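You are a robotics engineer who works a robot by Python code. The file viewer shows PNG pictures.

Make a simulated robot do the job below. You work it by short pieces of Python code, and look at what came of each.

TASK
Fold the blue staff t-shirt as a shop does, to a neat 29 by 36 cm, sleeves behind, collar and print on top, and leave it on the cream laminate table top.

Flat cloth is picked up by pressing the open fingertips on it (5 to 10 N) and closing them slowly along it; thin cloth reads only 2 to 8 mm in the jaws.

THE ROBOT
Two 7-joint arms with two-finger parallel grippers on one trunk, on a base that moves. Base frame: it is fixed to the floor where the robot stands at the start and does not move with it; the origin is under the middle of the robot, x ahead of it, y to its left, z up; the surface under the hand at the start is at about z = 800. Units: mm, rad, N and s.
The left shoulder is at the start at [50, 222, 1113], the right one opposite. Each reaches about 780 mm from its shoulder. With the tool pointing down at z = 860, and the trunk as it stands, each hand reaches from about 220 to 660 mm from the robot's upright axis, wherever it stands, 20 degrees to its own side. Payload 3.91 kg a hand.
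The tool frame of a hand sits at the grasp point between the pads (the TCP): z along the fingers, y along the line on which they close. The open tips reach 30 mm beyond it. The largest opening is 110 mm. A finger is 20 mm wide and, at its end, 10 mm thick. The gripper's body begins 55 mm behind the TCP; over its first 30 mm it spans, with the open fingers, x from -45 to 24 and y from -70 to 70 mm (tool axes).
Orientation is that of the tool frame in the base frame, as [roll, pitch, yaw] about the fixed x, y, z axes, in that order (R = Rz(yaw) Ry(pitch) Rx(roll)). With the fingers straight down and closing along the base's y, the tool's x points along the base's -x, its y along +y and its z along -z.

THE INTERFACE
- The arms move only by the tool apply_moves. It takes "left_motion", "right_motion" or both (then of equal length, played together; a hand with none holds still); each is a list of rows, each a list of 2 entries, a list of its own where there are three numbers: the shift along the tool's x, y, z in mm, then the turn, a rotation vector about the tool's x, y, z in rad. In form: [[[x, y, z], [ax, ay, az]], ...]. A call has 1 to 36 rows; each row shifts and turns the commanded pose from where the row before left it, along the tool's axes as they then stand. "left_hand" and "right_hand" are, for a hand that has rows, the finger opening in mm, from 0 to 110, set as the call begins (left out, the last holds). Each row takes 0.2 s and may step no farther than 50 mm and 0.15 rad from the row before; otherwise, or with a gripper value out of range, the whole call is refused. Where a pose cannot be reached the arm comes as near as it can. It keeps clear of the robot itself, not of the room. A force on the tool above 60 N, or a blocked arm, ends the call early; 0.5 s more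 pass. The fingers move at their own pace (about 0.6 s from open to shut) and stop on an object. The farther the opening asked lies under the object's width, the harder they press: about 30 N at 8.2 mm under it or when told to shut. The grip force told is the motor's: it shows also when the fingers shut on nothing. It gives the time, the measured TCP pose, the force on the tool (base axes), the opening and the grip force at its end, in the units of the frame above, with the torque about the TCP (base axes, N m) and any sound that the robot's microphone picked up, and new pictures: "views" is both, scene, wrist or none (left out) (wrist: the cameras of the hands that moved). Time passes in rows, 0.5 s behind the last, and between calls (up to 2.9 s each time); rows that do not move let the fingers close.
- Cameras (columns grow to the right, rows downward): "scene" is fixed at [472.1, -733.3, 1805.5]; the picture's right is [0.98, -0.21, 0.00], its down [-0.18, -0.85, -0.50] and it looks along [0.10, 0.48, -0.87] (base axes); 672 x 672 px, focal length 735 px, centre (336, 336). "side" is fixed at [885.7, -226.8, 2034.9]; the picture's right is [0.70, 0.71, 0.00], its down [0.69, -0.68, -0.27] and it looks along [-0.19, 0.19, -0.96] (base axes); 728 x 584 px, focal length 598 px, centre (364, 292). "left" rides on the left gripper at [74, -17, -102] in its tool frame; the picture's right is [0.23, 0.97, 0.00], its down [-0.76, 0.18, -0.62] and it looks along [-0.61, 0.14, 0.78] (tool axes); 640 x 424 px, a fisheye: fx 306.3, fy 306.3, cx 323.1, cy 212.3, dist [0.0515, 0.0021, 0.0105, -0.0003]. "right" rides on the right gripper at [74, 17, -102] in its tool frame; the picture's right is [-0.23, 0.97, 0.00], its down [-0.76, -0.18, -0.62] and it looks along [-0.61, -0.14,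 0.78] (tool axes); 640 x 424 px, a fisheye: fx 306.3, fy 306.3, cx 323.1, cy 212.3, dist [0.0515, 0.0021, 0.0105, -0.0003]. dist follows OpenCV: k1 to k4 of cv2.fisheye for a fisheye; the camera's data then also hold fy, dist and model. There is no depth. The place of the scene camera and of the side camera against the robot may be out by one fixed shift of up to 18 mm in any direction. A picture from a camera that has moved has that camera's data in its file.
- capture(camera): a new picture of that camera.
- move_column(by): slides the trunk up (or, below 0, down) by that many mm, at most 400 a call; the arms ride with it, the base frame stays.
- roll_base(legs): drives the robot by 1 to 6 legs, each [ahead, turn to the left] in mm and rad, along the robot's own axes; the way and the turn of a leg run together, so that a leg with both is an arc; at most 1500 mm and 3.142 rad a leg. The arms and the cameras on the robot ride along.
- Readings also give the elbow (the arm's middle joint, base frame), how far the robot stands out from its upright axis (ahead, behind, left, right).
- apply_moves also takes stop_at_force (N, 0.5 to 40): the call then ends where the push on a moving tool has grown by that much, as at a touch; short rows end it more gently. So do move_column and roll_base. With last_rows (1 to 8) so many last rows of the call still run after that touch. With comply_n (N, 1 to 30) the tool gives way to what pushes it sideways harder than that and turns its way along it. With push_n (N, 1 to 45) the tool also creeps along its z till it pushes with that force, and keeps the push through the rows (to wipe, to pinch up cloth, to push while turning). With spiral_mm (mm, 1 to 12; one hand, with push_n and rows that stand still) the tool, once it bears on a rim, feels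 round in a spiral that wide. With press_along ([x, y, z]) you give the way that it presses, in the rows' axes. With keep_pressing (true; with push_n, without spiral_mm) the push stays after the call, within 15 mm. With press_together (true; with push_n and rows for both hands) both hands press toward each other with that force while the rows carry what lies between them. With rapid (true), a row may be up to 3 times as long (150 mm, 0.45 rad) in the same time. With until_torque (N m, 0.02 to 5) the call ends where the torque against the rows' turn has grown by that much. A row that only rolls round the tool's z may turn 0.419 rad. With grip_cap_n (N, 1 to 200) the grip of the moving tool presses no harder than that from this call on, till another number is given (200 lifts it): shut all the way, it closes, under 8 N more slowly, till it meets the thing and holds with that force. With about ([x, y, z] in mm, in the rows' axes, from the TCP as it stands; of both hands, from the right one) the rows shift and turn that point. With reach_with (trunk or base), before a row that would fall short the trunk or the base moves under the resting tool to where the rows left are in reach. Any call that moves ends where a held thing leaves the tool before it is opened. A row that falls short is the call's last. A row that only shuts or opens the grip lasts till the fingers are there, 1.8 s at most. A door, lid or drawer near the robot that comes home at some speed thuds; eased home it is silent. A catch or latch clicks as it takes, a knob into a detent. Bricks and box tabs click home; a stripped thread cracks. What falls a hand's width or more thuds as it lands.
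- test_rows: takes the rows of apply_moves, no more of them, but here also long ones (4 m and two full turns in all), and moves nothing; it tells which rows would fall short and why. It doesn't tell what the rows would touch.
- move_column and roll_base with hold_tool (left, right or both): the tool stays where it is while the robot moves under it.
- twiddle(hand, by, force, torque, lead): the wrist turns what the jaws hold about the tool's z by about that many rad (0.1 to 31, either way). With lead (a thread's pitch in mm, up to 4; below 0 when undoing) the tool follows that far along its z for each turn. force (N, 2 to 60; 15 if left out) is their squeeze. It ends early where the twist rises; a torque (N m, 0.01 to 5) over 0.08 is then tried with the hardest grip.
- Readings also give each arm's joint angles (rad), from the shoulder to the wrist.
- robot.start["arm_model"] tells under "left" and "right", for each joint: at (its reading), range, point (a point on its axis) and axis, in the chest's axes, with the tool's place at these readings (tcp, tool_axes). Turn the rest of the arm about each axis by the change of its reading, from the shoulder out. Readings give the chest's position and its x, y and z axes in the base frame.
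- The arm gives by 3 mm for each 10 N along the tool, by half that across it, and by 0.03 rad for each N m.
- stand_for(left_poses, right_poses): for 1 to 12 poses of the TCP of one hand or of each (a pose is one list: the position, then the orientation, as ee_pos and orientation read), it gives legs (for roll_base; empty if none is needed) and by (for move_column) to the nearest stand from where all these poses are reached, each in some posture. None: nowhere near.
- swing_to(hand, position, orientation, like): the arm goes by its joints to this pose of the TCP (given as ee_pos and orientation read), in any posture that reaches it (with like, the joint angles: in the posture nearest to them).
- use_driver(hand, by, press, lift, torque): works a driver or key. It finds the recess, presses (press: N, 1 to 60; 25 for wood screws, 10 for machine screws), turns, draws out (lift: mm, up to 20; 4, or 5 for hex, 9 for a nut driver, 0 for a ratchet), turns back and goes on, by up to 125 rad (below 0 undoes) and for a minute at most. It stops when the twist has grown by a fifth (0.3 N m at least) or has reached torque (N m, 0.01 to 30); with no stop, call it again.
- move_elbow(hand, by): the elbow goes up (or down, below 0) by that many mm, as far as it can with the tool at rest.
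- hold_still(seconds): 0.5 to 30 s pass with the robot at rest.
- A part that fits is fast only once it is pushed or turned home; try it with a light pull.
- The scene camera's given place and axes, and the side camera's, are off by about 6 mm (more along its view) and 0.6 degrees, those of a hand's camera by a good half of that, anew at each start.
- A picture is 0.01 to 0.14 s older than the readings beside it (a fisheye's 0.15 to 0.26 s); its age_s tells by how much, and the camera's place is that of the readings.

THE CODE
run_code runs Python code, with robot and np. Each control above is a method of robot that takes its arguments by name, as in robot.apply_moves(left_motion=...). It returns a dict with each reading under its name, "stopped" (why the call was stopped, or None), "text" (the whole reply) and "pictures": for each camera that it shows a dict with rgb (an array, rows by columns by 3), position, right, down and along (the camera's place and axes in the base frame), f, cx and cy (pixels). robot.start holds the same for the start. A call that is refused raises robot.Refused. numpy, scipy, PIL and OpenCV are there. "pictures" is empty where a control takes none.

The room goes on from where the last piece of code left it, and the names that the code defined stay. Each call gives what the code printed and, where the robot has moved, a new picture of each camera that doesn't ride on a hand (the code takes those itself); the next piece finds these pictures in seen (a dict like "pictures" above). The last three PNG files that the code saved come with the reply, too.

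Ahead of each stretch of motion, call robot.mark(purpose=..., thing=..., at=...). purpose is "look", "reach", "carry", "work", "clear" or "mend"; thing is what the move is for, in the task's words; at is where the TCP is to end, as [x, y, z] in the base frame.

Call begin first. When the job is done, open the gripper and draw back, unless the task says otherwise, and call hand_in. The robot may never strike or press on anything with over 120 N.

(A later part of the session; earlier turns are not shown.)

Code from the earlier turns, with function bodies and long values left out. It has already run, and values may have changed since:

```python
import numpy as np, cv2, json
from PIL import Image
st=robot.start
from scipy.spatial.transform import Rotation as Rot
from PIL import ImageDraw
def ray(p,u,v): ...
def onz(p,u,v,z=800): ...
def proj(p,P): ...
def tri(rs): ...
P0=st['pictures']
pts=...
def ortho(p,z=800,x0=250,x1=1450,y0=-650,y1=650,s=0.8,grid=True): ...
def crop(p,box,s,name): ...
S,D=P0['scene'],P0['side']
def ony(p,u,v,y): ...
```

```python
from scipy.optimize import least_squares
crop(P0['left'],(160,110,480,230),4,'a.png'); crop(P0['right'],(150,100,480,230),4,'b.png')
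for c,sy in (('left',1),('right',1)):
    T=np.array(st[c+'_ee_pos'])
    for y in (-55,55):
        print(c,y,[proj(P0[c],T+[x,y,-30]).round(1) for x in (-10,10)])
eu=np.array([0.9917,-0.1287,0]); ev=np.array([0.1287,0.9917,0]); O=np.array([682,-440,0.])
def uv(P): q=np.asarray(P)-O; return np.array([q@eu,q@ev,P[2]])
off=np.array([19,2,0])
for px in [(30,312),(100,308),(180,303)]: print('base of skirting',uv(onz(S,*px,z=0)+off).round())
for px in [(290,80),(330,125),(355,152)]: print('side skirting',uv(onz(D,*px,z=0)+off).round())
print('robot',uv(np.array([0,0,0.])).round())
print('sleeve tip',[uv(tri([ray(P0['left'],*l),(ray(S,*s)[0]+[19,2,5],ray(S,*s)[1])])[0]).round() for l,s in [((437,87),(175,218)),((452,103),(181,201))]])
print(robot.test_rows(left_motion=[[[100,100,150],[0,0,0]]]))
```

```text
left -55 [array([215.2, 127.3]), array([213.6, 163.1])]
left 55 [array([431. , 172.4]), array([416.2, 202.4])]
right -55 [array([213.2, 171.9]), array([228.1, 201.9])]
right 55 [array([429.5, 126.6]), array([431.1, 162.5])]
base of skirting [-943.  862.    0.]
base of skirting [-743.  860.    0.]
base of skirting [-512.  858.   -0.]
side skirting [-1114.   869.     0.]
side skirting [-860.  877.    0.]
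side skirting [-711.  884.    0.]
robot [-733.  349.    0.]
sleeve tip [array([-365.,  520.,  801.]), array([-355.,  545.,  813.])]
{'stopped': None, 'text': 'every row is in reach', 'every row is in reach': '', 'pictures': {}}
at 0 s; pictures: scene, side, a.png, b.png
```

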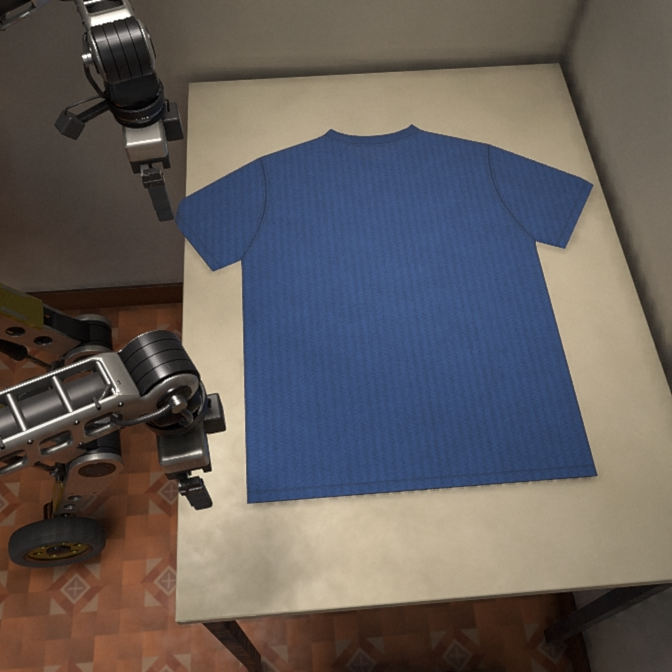

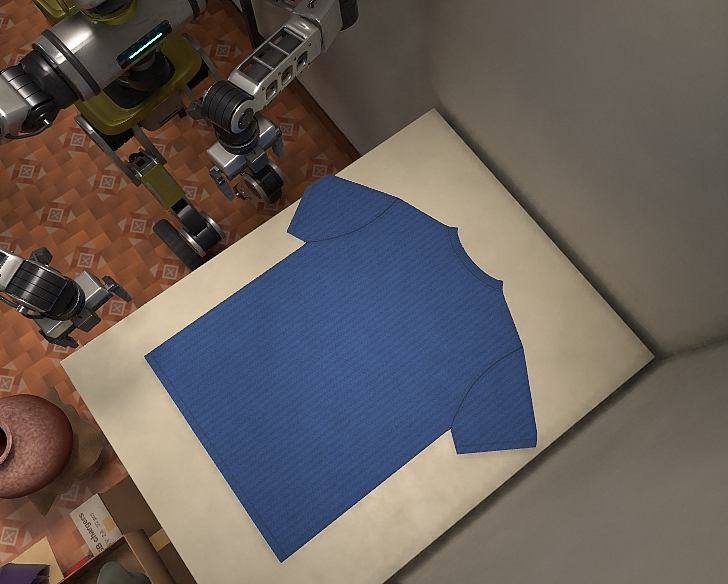

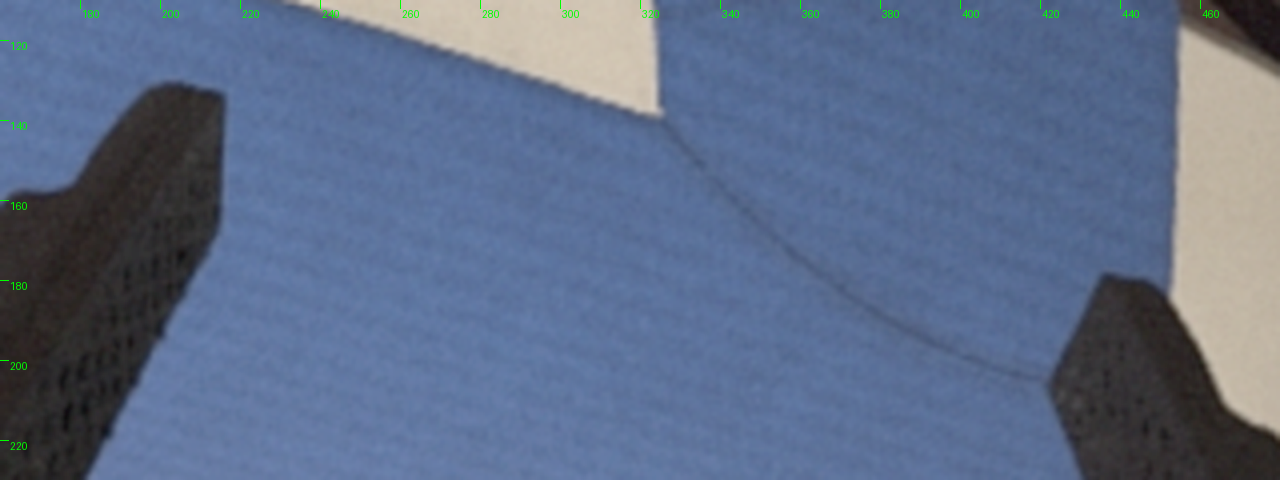

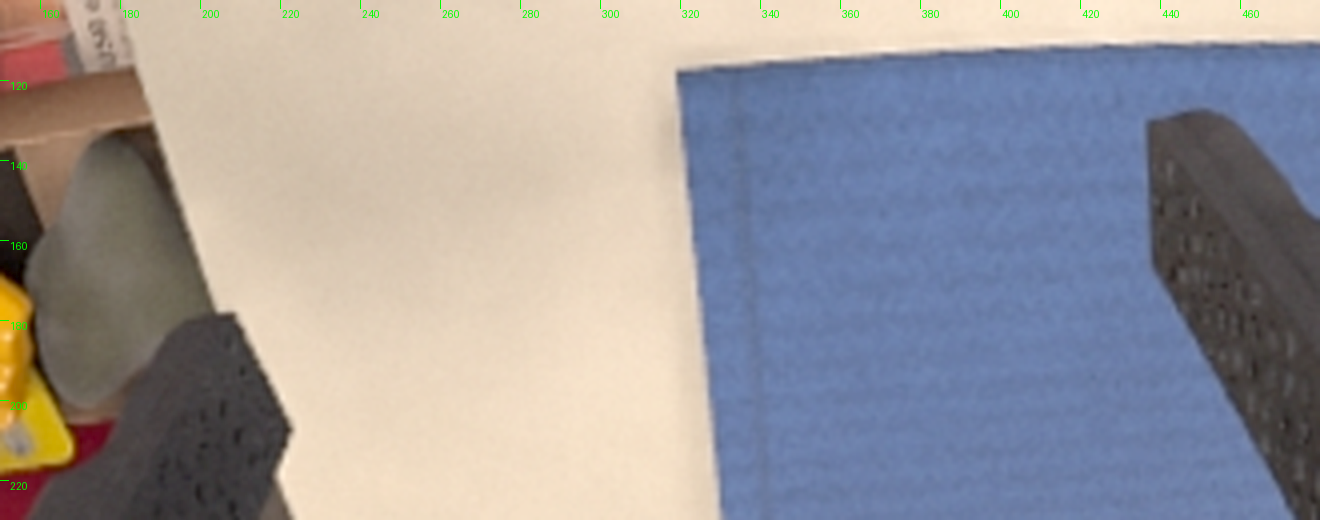

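```python
def RofRPY(o): return Rot.from_euler('xyz',o).as_matrix()
def adj(p,x):
    A=np.array([p['right'],p['down'],p['along']],float)  # rows
    A2=Rot.from_rotvec(x[3:6]).as_matrix()@A
    q=dict(p); q['right'],q['down'],q['along']=A2; q['position']=np.array(p['position'],float)+x[:3]@A
    return q
names=list(pts)
tipobs={'left':[((-10,-55),(216,133.5)),((10,-55),(215,166)),((-10,55),(435.5,178.5)),((10,55),(422,206))],
        'right':[((-10,-55),(208.5,178)),((10,-55),(222.5,207)),((-10,55),(436.5,130)),((10,55),(437.5,165.5))]}
TL,TR=np.array(st['left_ee_pos']),np.array(st['right_ee_pos'])
fixobs=[('scene',TL+[0,-62,-29],(166,219.5)),('side',TL+[0,-60,-29],(232,198)),('scene',TR+[0,-62,-29],(204,507)),('side',TR+[0,-60,-29],(76,346)),('side',TR+[0,60,-29],(129,299)),('side',TL+[0,60,-29],(281,156))]
cams=['scene','side','left','right']
def unpack(x):
    C={c:adj(P0[c],x[6*i:6*i+6]) for i,c in enumerate(cams)}
    for c in cams[:2]: C[c]['position']=C[c]['position']+x[24:27]
    return C,x[27],x[30:].reshape(-1,2)
def res(x):
    C,h,XY=unpack(x); r=[]
    for i,k in enumerate(names):
        a,b,o=pts[k]; P=np.array([*XY[i],h+(0 if k.startswith('tab') else 3)])
        r+=list(proj(C['scene'],P)-a)+list(proj(C['side'],P)-b)
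        for c,w in o.items(): r+=list((proj(C[c],P)-w)/1.5)
    for c,T in (('left',TL),('right',TR)):
        for (dx,dy),w in tipobs[c]: r+=list((proj(C[c],T+[dx*(1+x[28]/10),dy*(1+x[29]/55),-30])-w)/1.5)
    for c,P,w in fixobs: r+=list((proj(C[c],P)-w)/1.5)
    for i in range(4):
        s=1 if i<2 else 0.55
        r+=list(x[6*i:6*i+3]/np.array([4,4,8])/s)+list(x[6*i+3:6*i+6]/0.007/s)
    r+=list(x[24:27]/10)+[(h-800)/4,x[28]/1.,x[29]/1.]
    return np.array(r)
x0=np.zeros(30+2*len(names)); x0[27]=800
x0[30:]=np.array([onz(S,*pts[k][0])[:2] for k in names]).ravel()
sol=least_squares(res,x0,x_scale='jac'); xs=sol.x
C,h,XY=unpack(xs); print(xs[:30].round(3),np.abs(sol.fun).max(),sol.cost)
PT={k:np.array([*XY[i],h]) for i,k in enumerate(names)}
hem=PT['hemF']-PT['hemN']; sd=(PT['pitN']-PT['hemN'])+(PT['pitF']-PT['hemF'])
ang=(np.arctan2(hem[1],hem[0])+np.arctan2(sd[1],sd[0])-np.pi/2)/2
eu=np.array([np.cos(ang),np.sin(ang),0]); ev=np.array([-np.sin(ang),np.cos(ang),0]); O=(PT['hemF']+PT['hemN'])/2; O[2]=0
print('ang',ang,'O',O)
for k in names: print(k,PT[k].round(),uv(PT[k]).round())
def cal(c,p):
    i=cams.index(c); q=adj(p,xs[6*i:6*i+6])
    if i<2: q['position']=q['position']+xs[24:27]
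    return q
def W(u,v,z): return O+u*eu+v*ev+np.array([0,0,z])
def top(p,z=803,u0=-450,u1=450,v0=-180,v1=880,s=1.0,grid=True,gam=1.0):
    us=np.arange(u1,u0,-1/s); vs=np.arange(v1,v0,-1/s)
    U,V=np.meshgrid(us,vs,indexing='ij')
    P=O+U[...,None]*eu+V[...,None]*ev+np.array([0,0,z])
    w=proj(p,P).astype(np.float32)
    im=cv2.remap(np.ascontiguousarray(p['rgb']),w[...,0]-0.5,w[...,1]-0.5,cv2.INTER_CUBIC)
    if gam!=1: im=((im/255.)**gam*255).astype(np.uint8)
    im=Image.fromarray(im)
    if grid:
        d=ImageDraw.Draw(im,'RGBA')
        for x in range(int(np.ceil(u0/50))*50,int(u1),50):
            d.line([(0,(u1-x)*s),(im.width,(u1-x)*s)],fill=(255,255,0,55 if x%100==0 else 22)); d.text((2,(u1-x)*s),str(x),fill=(255,0,0,255))
        for y in range(int(np.ceil(v0/50))*50,int(v1),50):
            d.line([((v1-y)*s,0),((v1-y)*s,im.height)],fill=(255,255,0,55 if y%100==0 else 22)); d.text(((v1-y)*s+2,2),str(y),fill=(255,0,0,255))
    return im
top(C['side']).save('a.png'); top(C['left']).save('b.png'); top(C['scene']).save('c.png')
```

```text
[ 2.50600e+00 -1.46800e+00  3.86500e+00  1.00000e-03 -7.00000e-03
 -5.00000e-03 -1.30000e+00 -4.55000e-01 -1.96900e+00  2.00000e-03
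 -2.00000e-03 -5.00000e-03 -1.35300e+00 -1.71300e+00 -1.74000e+00
 -3.00000e-03  3.00000e-03 -0.00000e+00 -1.40000e-01 -2.57800e+00
  4.00100e+00 -0.00000e+00  0.00000e+00  1.00000e-03  1.05210e+01
  3.03500e+00  3.01600e+00  8.02036e+02 -5.42000e-01  1.60400e+00] 1.603652747090529 16.518650841751565
ang -0.13632818133567493 O [ 679.27526583 -440.4215242     0.        ]
hemN [ 435. -407.  802.] [-247.    0.  802.]
hemF [ 924. -474.  802.] [247.  -0. 802.]
pitN [489.   4. 802.] [-249.  414.  802.]
pitF [982. -64. 802.] [249. 414. 802.]
slvNlow [441.  -9. 802.] [-295.  395.  802.]
slvFlow [1026.  -89.  802.] [296. 395. 802.]
slvFtop [1126.   33.  802.] [378. 529. 802.]
shN [562. 222. 802.] [-206.  641.  802.]
shF [974. 166. 802.] [210. 640. 802.]
colN [697. 264. 802.] [-78. 701. 802.]
colF [850. 243. 802.] [ 76. 701. 802.]
tabNR [ 320. -539.  802.] [-343. -147.  802.]
tabNL [454. 445. 802.] [-343.  846.  802.]
tabFL [1182.  346.  802.] [391. 847. 802.]
at 0 s; pictures: a.png, b.png, c.png
```

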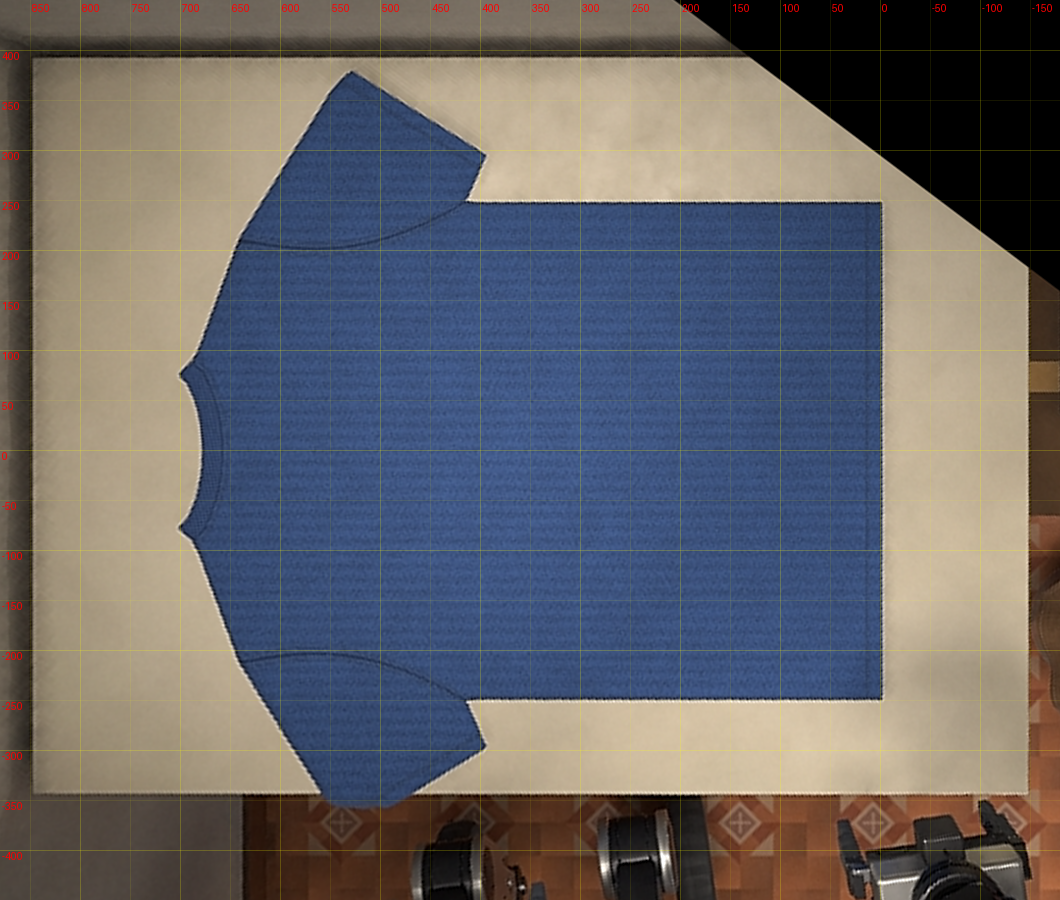

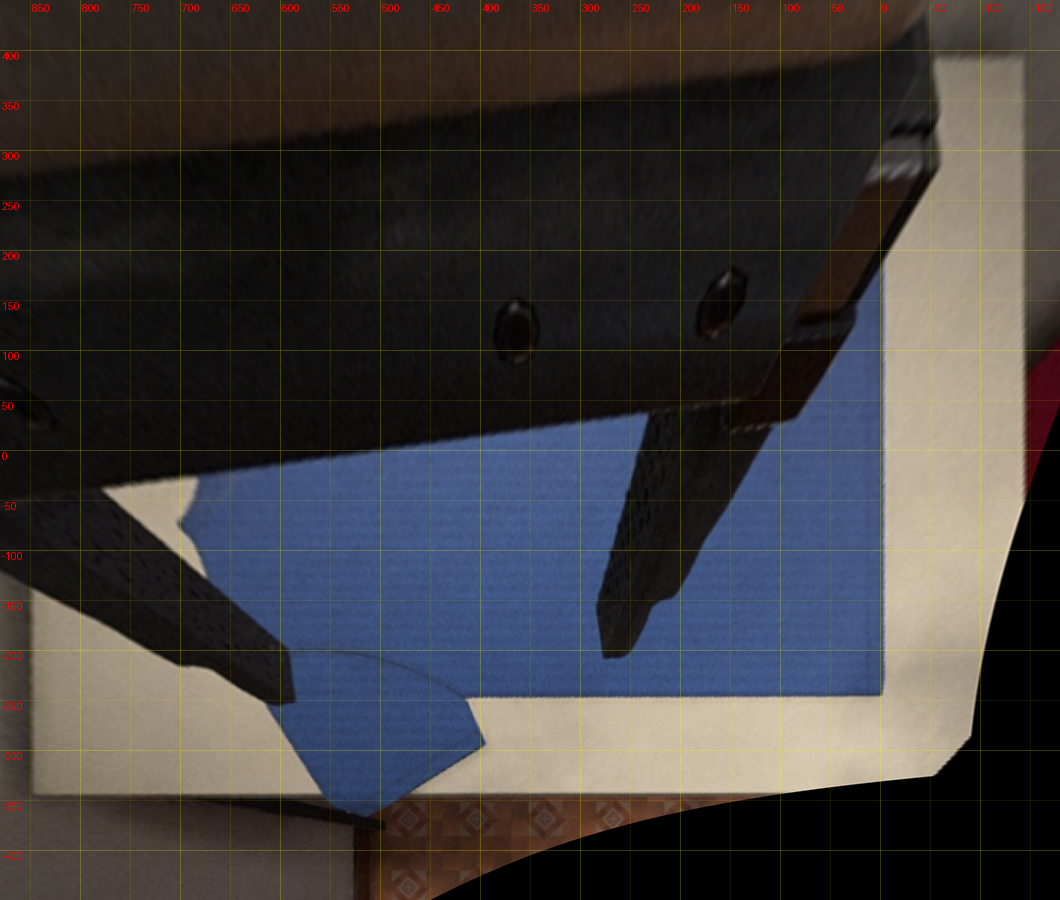

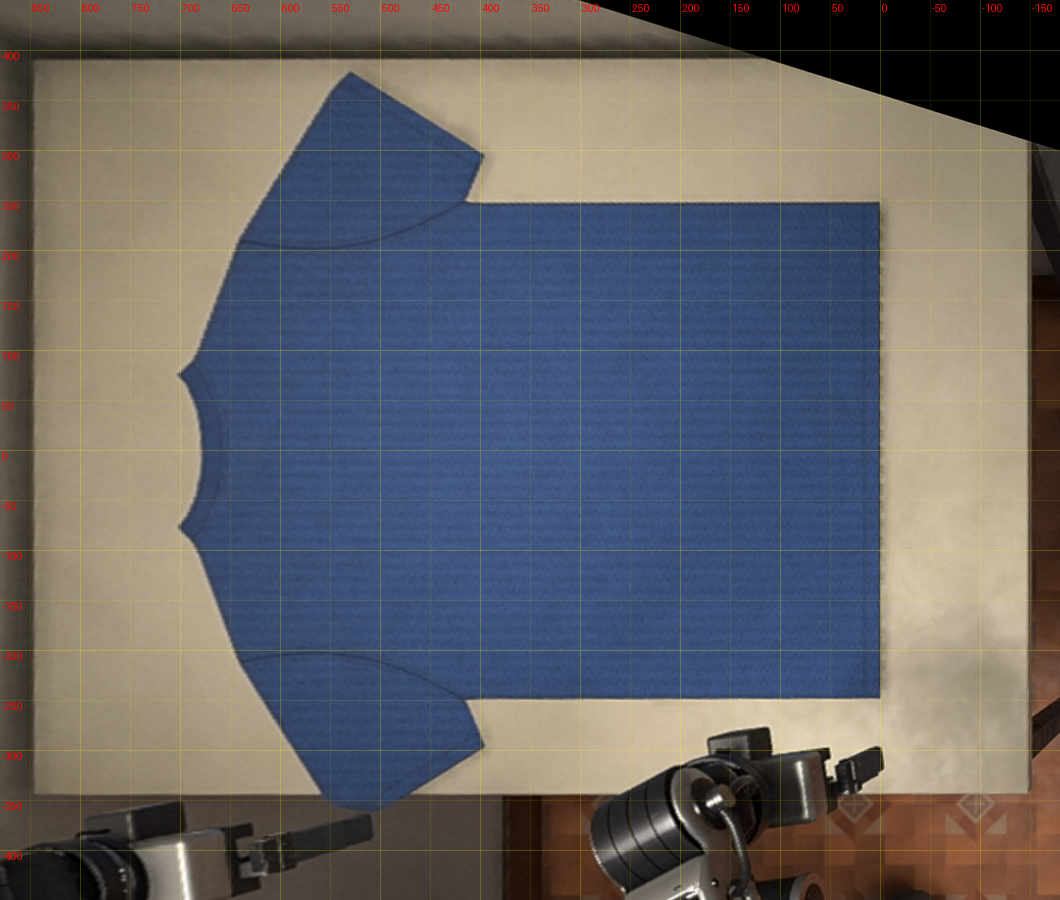

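```python
from scipy.spatial.transform import Slerp
from scipy.interpolate import CubicSpline, PchipInterpolator
ez=np.array([0,0,1.]); ZT=803.
last=dict(st)
def upd(r):
    for k,v in r.items(): last[k]=v
    return r
def pose(h): return np.array(last[h+'_ee_pos'],float),RofRPY(last[h+'_orientation'])
def tip(h): p,R=pose(h); return uv(p+30*R[:,2])
def Rt(yaw=0,tu=0,tv=0):
    # yaw 0: closing along v, camera toward the robot; tu>0: fingers point to +u; tv>0: fingers point to +v (degrees)
    R=np.stack([-eu,ev,-ez],1); R=Rot.from_rotvec(ez*np.radians(yaw)).as_matrix()@R
    return Rot.from_rotvec(eu*np.radians(tv)).as_matrix()@Rot.from_rotvec(-ev*np.radians(tu)).as_matrix()@R
def TP(u,v,z,R): return W(u,v,z)-30*R[:,2],R
def rows(h,poses,cur=None):
    p,R=cur or pose(h); out=[]
    for q,Q in poses:
        out.append([(R.T@(q-p)).tolist(),Rot.from_matrix(R.T@Q).as_rotvec().tolist()]); p,R=q,Q
    return out
def ease(n,k=0.6):
    t=np.arange(1,n+1)/n; return (1-k)*t+k*(3*t**2-2*t**3)
def path(h,way,n,ts=None,cur=None,k=0.6):
    # way: list of (u,v,z,R) of the fingertips
    p,R=cur or pose(h)
    P=[p+30*R[:,2]]+[W(*w[:3]) for w in way]; Rs=[R]+[w[3] for w in way]
    if ts is None:
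        d=np.r_[0,np.cumsum(np.linalg.norm(np.diff(P,axis=0),axis=1)+1e-3)]; ts=d/d[-1]
    else: ts=np.r_[0,ts]
    f=PchipInterpolator(ts,np.array(P)); sl=Slerp(ts,Rot.from_matrix(np.array(Rs)))
    out=[]
    for t in np.clip(ease(n,k),0,1):
        Q=sl(t).as_matrix(); out.append((f(t)-30*Q[:,2],Q))
    return out
def mx(r): return round(max(np.linalg.norm(a) for a,b in r),1),round(max(np.linalg.norm(b) for a,b in r),3)
AM=st['arm_model']
def fk(h,q):
    m=AM[h]; R=np.eye(3); t=np.zeros(3); pts_=[];ax=[]
    for i in range(7):
        a=R@np.array(m['axis'][i]); a/=np.linalg.norm(a); p=R@np.array(m['point'][i])+t
        pts_.append(p); ax.append(a)
        Q=Rot.from_rotvec(a*(q[i]-m['at'][i])).as_matrix(); R=Q@R; t=Q@(t-p)+p
    return R@np.array(m['tcp'])+t,R@np.array(m['tool_axes']).T,np.array(pts_),np.array(ax)
def chest(): return np.array(last['chest position'],float),np.array(last['chest axes'],float).T
def track(h,poses,q=None,ch=None,show=4):
    q=np.array(last[h+'_joint angles'] if q is None else q,float); c,A=ch or chest(); lim=np.array(AM[h]['range'])
    for j,(P,Q) in enumerate(poses):
        Pc,Qc=A.T@(P-c),A.T@Q
        for it in range(60):
            p,R,pp,ax=fk(h,q); e=np.r_[(Pc-p)/300,Rot.from_matrix(Qc@R.T).as_rotvec()]
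            if np.linalg.norm(e)<1e-3: break
            J=np.vstack([np.cross(ax,p-pp).T/300,ax.T])
            dq=J.T@np.linalg.solve(J@J.T+1e-3*np.eye(6),e); q=np.clip(q+np.clip(dq,-.2,.2),lim[:,0],lim[:,1])
        if show and (j%show==show-1 or j==len(poses)-1): print(h,j,'err',round(np.linalg.norm(e[:3])*300),q.round(2),'elbow',uv(c+A@pp[3]).round(),'wrist',uv(c+A@pp[5]).round())
    return q
def rep(r=None):
    if r is not None: upd(r); print('stopped:',r['stopped'],'| clock',r.get('clock'))
    for h in ('left','right'):
        print(h,'tip',tip(h).round(1),'F',np.round(last[h+'_ft_force'],1),'w',last[h+'_width'],'g',last[h+'_grasp_force'],'elbow',uv(np.array(last[h+'_elbow'])).round(),'q',np.round(last[h+'_joint angles'],2))
    x,y,a=last['robot x, y, heading']; print('base',uv(np.array([x,y,0])).round(),'heading',round(np.degrees(a-ang),1),'chest',last['chest position'],'out',last['stands out'])
    if r is not None:
        for l in r['text'].split('\n'):
            if ':' not in l or 'sound' in l or 'heard' in l: print('  >',l)
R90=Rt(90)
pl=path('left',[(-320,470,915,Rt(62)),(-313,510,830,R90)],14,ts=[.6,1])
pr=path('right',[(-235,16,890,Rt(62)),(-222,18,830,R90)],14,ts=[.6,1])
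rl,rr=rows('left',pl),rows('right',pr); print(mx(rl),mx(rr))
ql=track('left',pl); qr=track('right',pr)
print(robot.test_rows(left_motion=rl,right_motion=rr)['text'])
dl=path('left',[(-450,510,850,R90),(-420,510,915,R90),(-318,510,945,R90)],12,cur=pl[-1]); track('left',dl,ql,show=2)
dr=path('right',[(-365,18,825,R90),(-355,18,845,R90),(-318,18,857,R90)],12,cur=pr[-1]); track('right',dr,qr)
print(robot.test_rows(left_motion=rl+rows('left',dl,pl[-1]),right_motion=rr+rows('right',dr,pr[-1]))['text'])
```

```text
(np.float64(22.3), np.float64(0.145)) (np.float64(15.4), np.float64(0.146))
left 3 err 0 [ 1.79  0.32 -1.52  1.65 -1.35  1.67 -1.42] elbow [-444.  683. 1176.] wrist [-327.  421. 1209.]
left 7 err 0 [ 1.69  0.46 -1.64  1.75 -1.47  1.54 -0.93] elbow [-459.  722. 1144.] wrist [-320.  469. 1137.]
left 11 err 0 [ 1.58  0.54 -1.73  1.75 -1.59  1.42 -0.61] elbow [-469.  742. 1113.] wrist [-315.  502. 1070.]
left 13 err 0 [ 1.55  0.55 -1.75  1.73 -1.62  1.39 -0.52] elbow [-472.  745. 1104.] wrist [-313.  510. 1050.]
right 3 err 0 [-0.56  2.13  0.38  1.72  2.01 -1.27 -0.02] elbow [-517. -101. 1242.] wrist [-262.   11. 1165.]
right 7 err 0 [-0.82  2.17  0.49  1.62  1.98 -1.16 -0.6 ] elbow [-482.  -89. 1219.] wrist [-235.   16. 1111.]
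right 11 err 0 [-1.    2.19  0.55  1.55  1.95 -1.07 -0.99] elbow [-460.  -81. 1196.] wrist [-224.   18. 1063.]
right 13 err 0 [-1.05  2.2   0.56  1.53  1.94 -1.04 -1.1 ] elbow [-456.  -79. 1189.] wrist [-222.   18. 1050.]
every row is in reach
left 1 err 0 [ 1.56  0.65 -1.77  1.99 -1.66  1.39 -0.36] elbow [-490.  768. 1106.] wrist [-373.  510. 1051.]
left 3 err 0 [ 1.57  0.73 -1.78  2.24 -1.7   1.4  -0.19] elbow [-506.  785. 1109.] wrist [-434.  510. 1059.]
left 5 err 0 [ 1.62  0.75 -1.75  2.3  -1.63  1.44 -0.15] elbow [-510.  789. 1121.] wrist [-447.  510. 1083.]
left 7 err 0 [ 1.74  0.72 -1.64  2.16 -1.45  1.53 -0.27] elbow [-506.  782. 1150.] wrist [-411.  510. 1142.]
left 9 err 0 [ 1.76  0.65 -1.62  1.95 -1.41  1.57 -0.41] elbow [-493.  766. 1157.] wrist [-360.  510. 1161.]
left 11 err 0 [ 1.75  0.58 -1.63  1.76 -1.42  1.58 -0.52] elbow [-479.  750. 1158.] wrist [-318.  510. 1165.]
right 3 err 0 [-0.74  1.93  0.34  1.97  1.66 -1.08 -0.87] elbow [-528. -131. 1181.] wrist [-321.   18. 1046.]
right 7 err 0 [-0.52  1.71  0.2   2.14  1.5  -1.24 -0.81] elbow [-575. -156. 1141.] wrist [-365.   18. 1045.]
right 11 err 0 [-0.64  1.91  0.34  1.98  1.71 -1.17 -0.89] elbow [-537. -134. 1187.] wrist [-318.   18. 1077.]
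every row is in reach
at 0 s; pictures: scene, side
```

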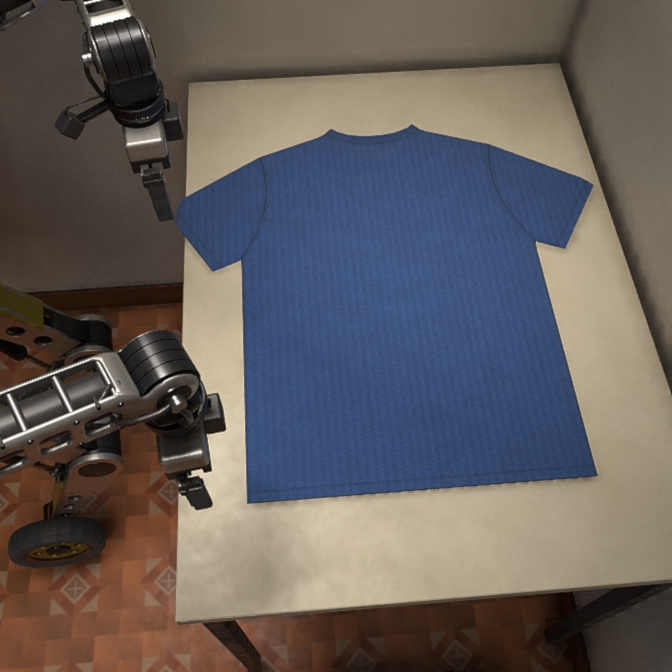

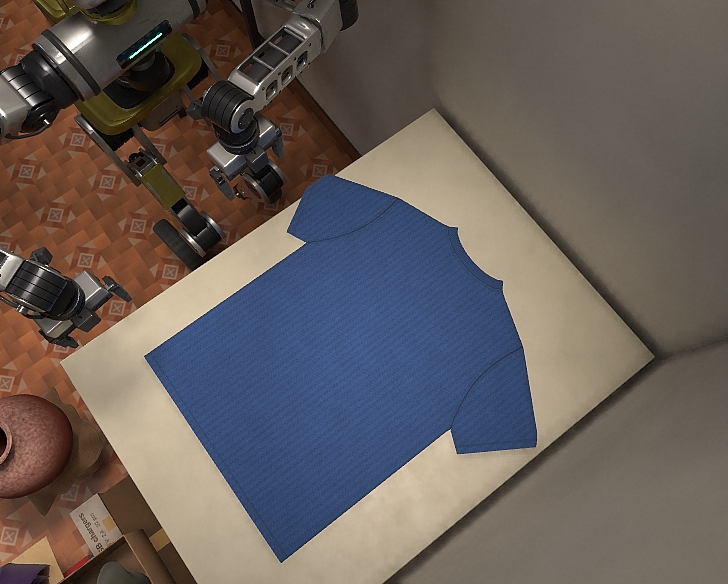

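```python
pl=path('left',[(-320,475,905,Rt(62)),(-313,510,820,R90)],15,ts=[.62,1])
pr=path('right',[(-235,16,880,Rt(62)),(-222,18,820,R90)],15,ts=[.62,1])
robot.mark(purpose='reach',thing='blue staff t-shirt (near sleeve and near hem corner)',at=pl[-1][0].round().tolist())
r=robot.apply_moves(left_motion=rows('left',pl),right_motion=rows('right',pr),left_hand=40,right_hand=40,views='wrist'); rep(r)
def wr(name='w.png',s=1.5):
    ims=[]
    global WP; WP={}
    for c in ('left','right'):
        q=robot.capture(camera=c); p=q['pictures'][c]; WP[c]=cal(c,p); ims.append(p['rgb'])
    im=Image.fromarray(np.vstack(ims)); im.resize((int(im.width*s),int(im.height*s)),Image.LANCZOS).save(name)
wr()
top(WP['left'],z=804,u0=-400,u1=-220,v0=430,v1=610,s=4).save('a.png'); top(WP['right'],z=804,u0=-310,u1=-130,v0=-60,v1=120,s=4).save('b.png')
```

```text
stopped: None | clock 3.5
left tip [-313.6  510.3  820.2] F [-2.  -1.7  3. ] w 39.7 g 0.0 elbow [-472.  744. 1097.] q [ 1.52  0.55 -1.75  1.72 -1.64  1.38 -0.52]
right tip [-222.    18.1  819.5] F [-0.8 -1.9  1. ] w 40.5 g 0.2 elbow [-449.  -71. 1193.] q [-1.05  2.24  0.5   1.52  1.99 -0.98 -1.12]
base [-733.  345.    0.] heading 7.6 chest [-0.1, -0.0, 1112.9] out [520.0, 290.0, 420.0, 520.0]
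at 4 s; pictures: scene, side, w.png, a.png, b.png
```

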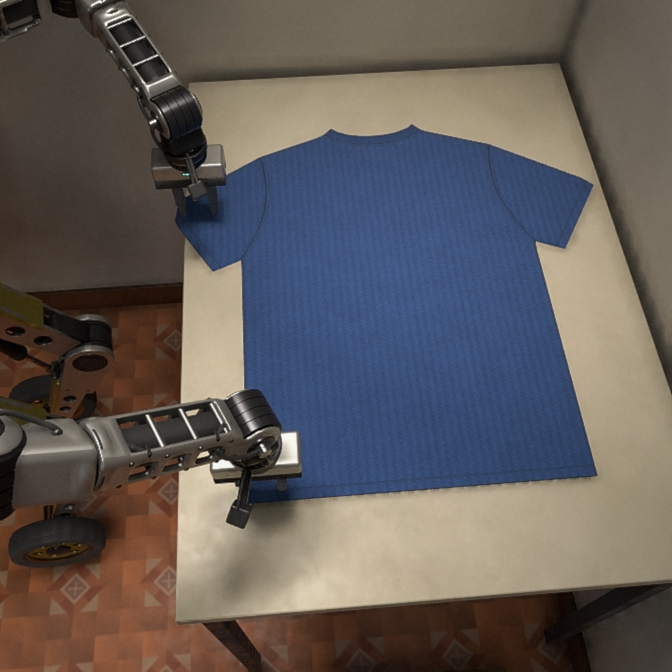

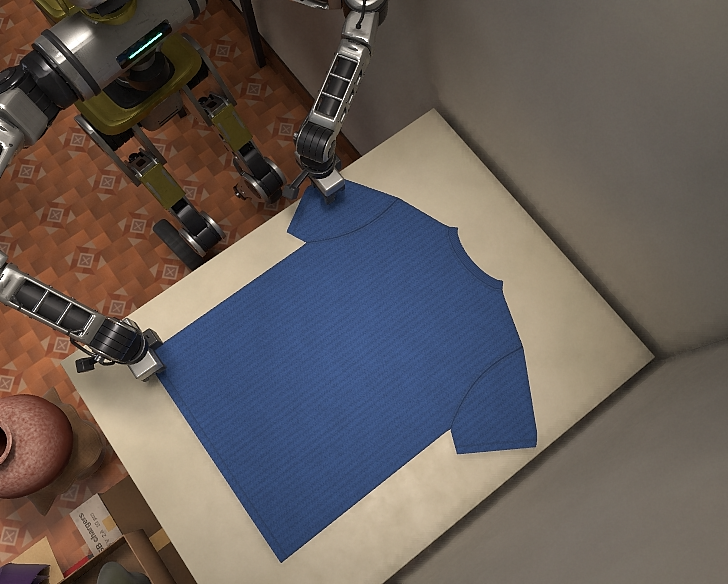

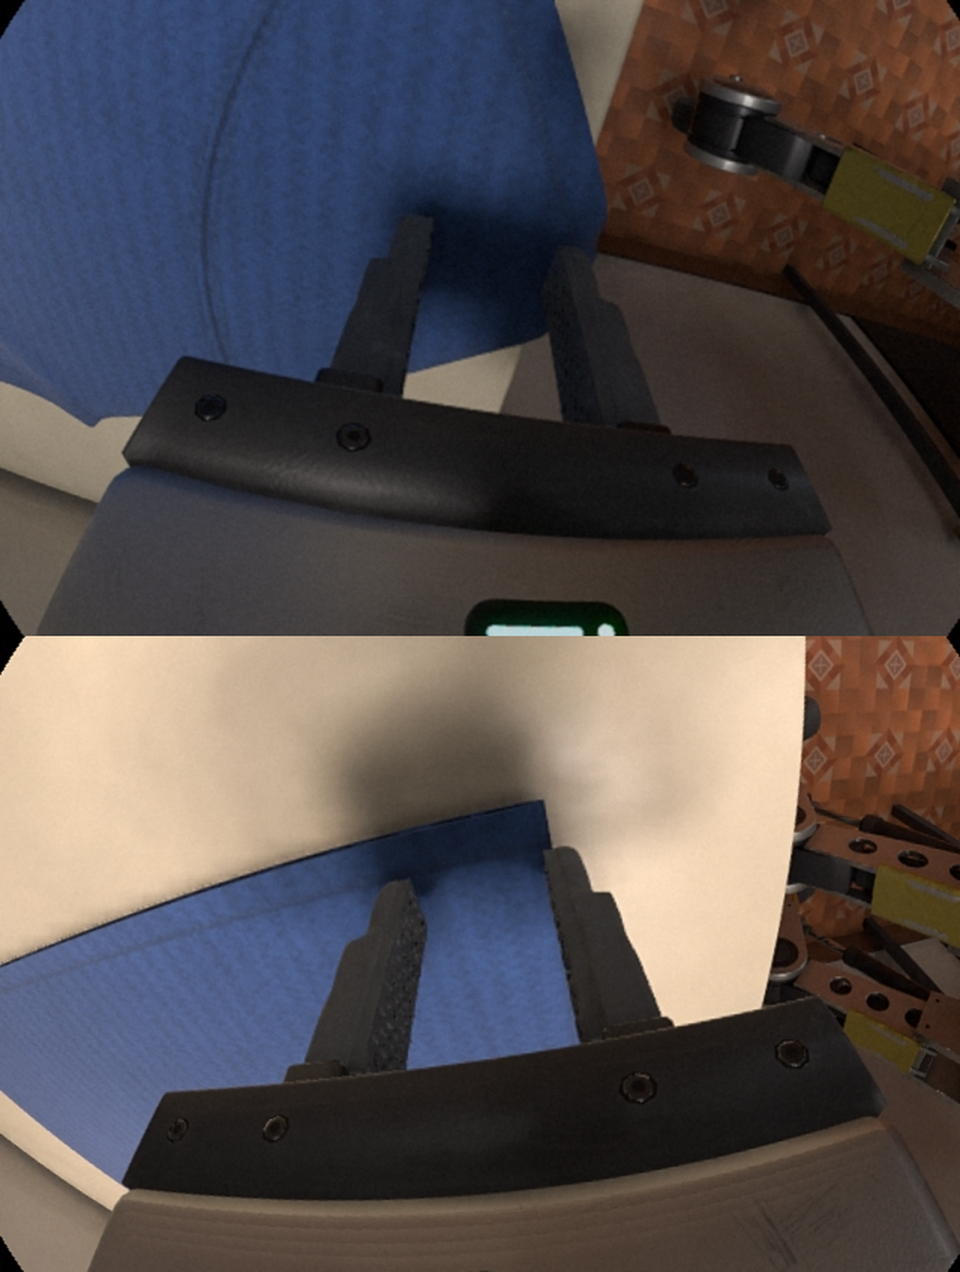

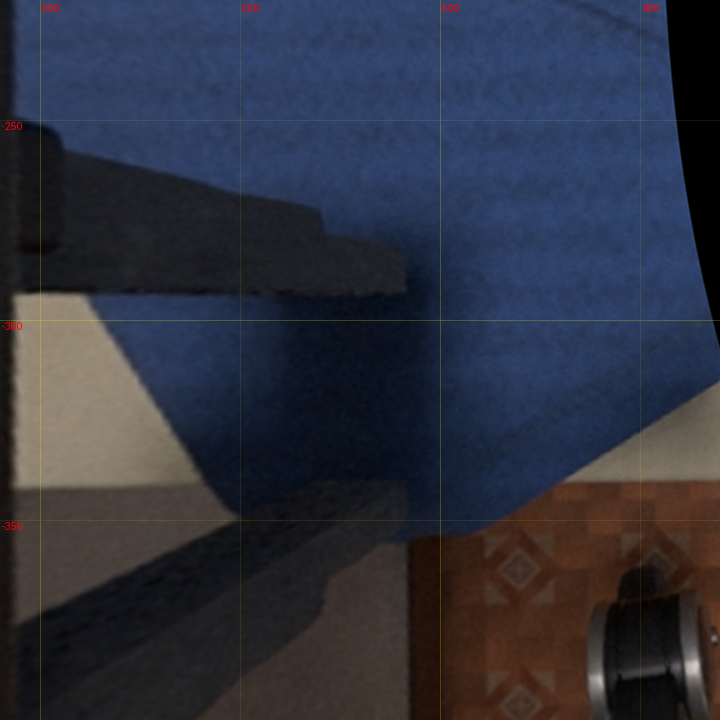

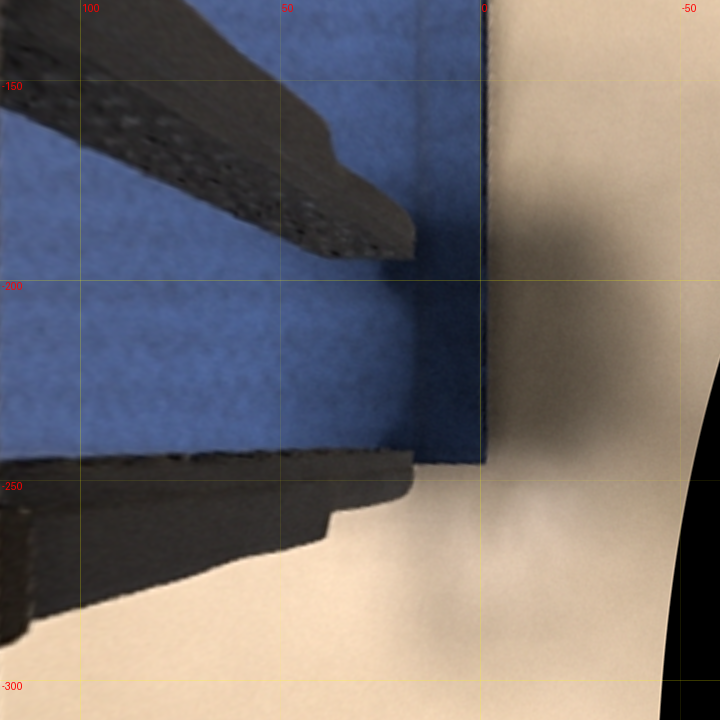

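```python
Z=[[0,0,0],[0,0,0]]
pl=[TP(-311,510,815,R90),TP(-310,510,812,R90)]; pr=[TP(-220,17,815,R90),TP(-219,17,812,R90)]
robot.mark(purpose='reach',thing='blue staff t-shirt (near sleeve and near hem corner)',at=W(-310,510,833).round().tolist())
r=robot.apply_moves(left_motion=rows('left',pl)+[Z]*5,right_motion=rows('right',pr)+[Z]*5,push_n=7); rep(r); print(r['text'])
wr()
```

```text
stopped: None | clock 5.2
left tip [-309.9  509.6  809.3] F [-2.  -1.   2.8] w 39.7 g 0.0 elbow [-471.  742. 1092.] q [ 1.5   0.54 -1.76  1.7  -1.66  1.36 -0.54]
right tip [-219.4   16.9  802.6] F [-2.9 -1.8  3.3] w 40.4 g 0.0 elbow [-443.  -69. 1185.] q [-1.1   2.24  0.51  1.5   1.98 -0.94 -1.13]
base [-733.  345.    0.] heading 7.6 chest [-0.2, 0.2, 1113.0] out [520.0, 290.0, 420.0, 520.0]
clock: 5.2
left_ee_pos: [441.3, 106.6, 839.3]
left_orientation: [-3.136, 0.0, -1.712]
left_ft_force: [-2.0, -1.0, 2.8]
left_mean force: [-2.0, -1.04, 2.83]
left_wrist_torque: [0.15, -0.18, 0.21]
left_width: 39.7
left_grasp_force: 0.0
left_joint angles: [1.504, 0.541, -1.759, 1.703, -1.662, 1.356, -0.536]
left_elbow: [314.0, 359.0, 1092.0]
right_ee_pos: [464.0, -393.8, 832.6]
right_orientation: [-3.135, -0.002, -1.702]
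right_ft_force: [-2.9, -1.8, 3.3]
right_mean force: [-2.1, -1.21, 1.63]
right_wrist_torque: [0.16, -0.34, 0.01]
right_width: 40.4
right_grasp_force: 0.0
right_joint angles: [-1.103, 2.244, 0.51, 1.497, 1.977, -0.939, -1.127]
right_elbow: [231.0, -449.0, 1185.0]
left joints allow a turn about the tool's z of: [2.443, -3.491]
right joints allow a turn about the tool's z of: [4.363, -1.92]
trunk travel left (down, up): [-355.0, 128.0]
robot x, y, heading: [-0.3, 1.3, -0.003]
stands out: [520.0, 290.0, 420.0, 520.0]
chest position: [-0.2, 0.2, 1113.0]
chest axes: [[1.0, 0.0, 0.0003], [0.0, 1.0, -0.0002], [-0.0003, 0.0002, 1.0]]
at 5 s; pictures: scene, side, w.png
```

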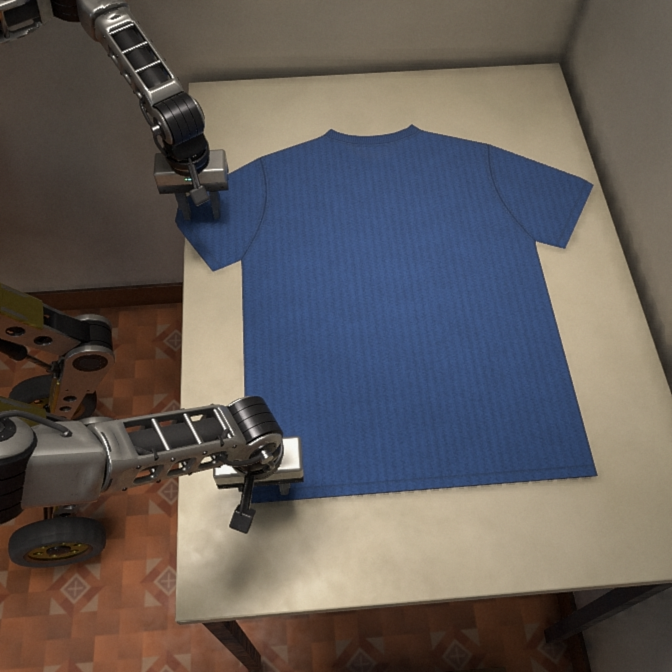

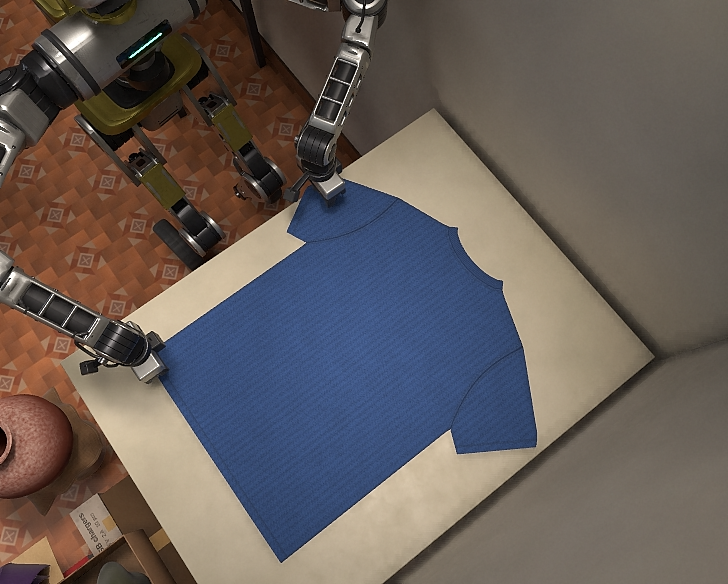

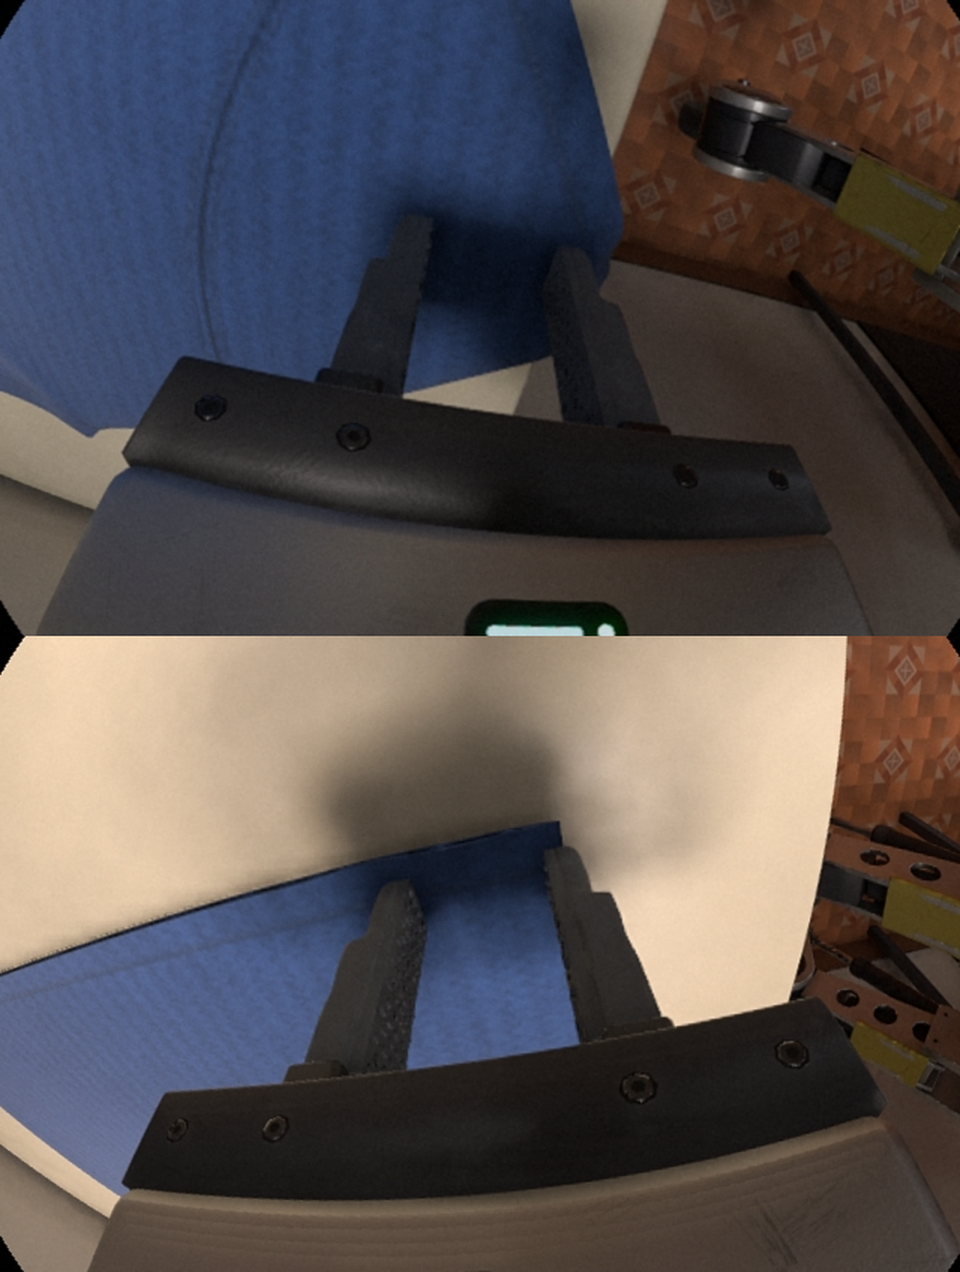

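```python
r=robot.apply_moves(left_motion=[[[0,0,4],[0,0,0]]]+[Z]*5,right_motion=[Z]*6,push_n=9); rep(r); print(r['left_mean force'],r['right_mean force'])
```

```text
stopped: None | clock 6.7
left tip [-310.   509.6  802.2] F [-2.3  0.3  9.9] w 39.7 g 0.0 elbow [-470.  741. 1088.] q [ 1.49  0.54 -1.76  1.7  -1.68  1.34 -0.54]
right tip [-218.9   17.1  802.3] F [-3.6 -2.8  8.3] w 40.4 g 0.1 elbow [-443.  -68. 1184.] q [-1.11  2.25  0.51  1.5   1.98 -0.94 -1.13]
base [-733.  345.    0.] heading 7.6 chest [-1.0, 0.3, 1113.0] out [520.0, 290.0, 420.0, 520.0]
[-2.06, -0.18, 5.69] [-3.34, -2.41, 8.56]
at 7 s; pictures: scene, side
```

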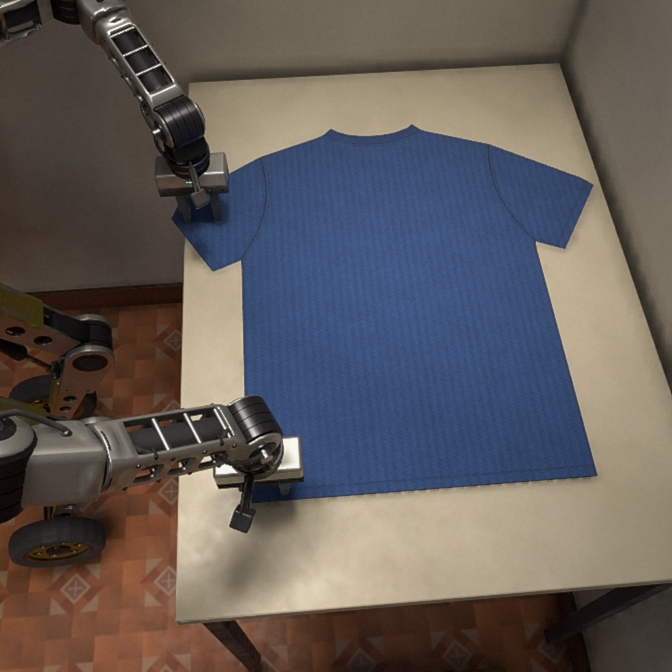

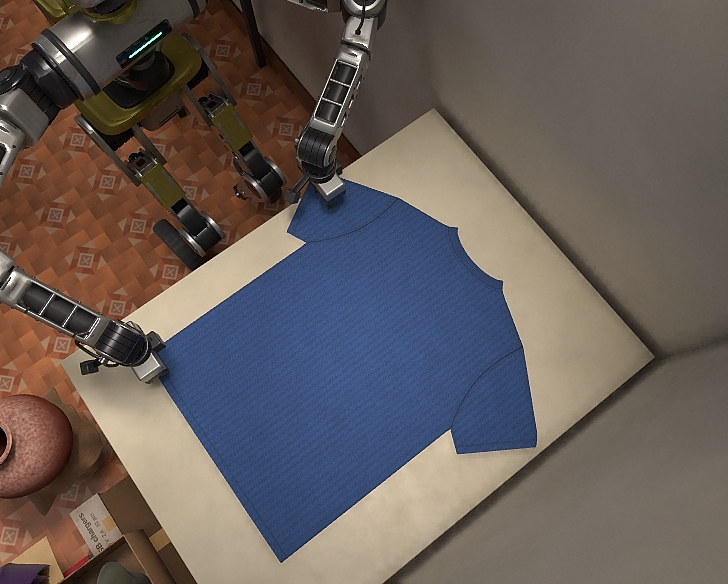

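```python
robot.mark(purpose='work',thing='blue staff t-shirt (pinch up the near side)',at=pose('left')[0].round().tolist())
r=robot.apply_moves(left_motion=[Z]*7,right_motion=[Z]*7,left_hand=0,right_hand=0,push_n=9,grip_cap_n=25); rep(r)
wr()
```

```text
stopped: None | clock 9.4
left tip [-309.3  509.5  802.2] F [-2.5 -0.1  8.5] w 3.9 g 30.3 elbow [-469.  741. 1088.] q [ 1.49  0.53 -1.77  1.7  -1.68  1.34 -0.53]
right tip [-217.7   17.8  802.4] F [-2.   0.3  8.7] w 4.4 g 25.2 elbow [-441.  -67. 1184.] q [-1.11  2.25  0.52  1.49  1.98 -0.94 -1.13]
base [-733.  345.    0.] heading 7.6 chest [-0.9, 0.5, 1113.0] out [520.0, 290.0, 420.0, 520.0]
at 9 s; pictures: scene, side, w.png
```

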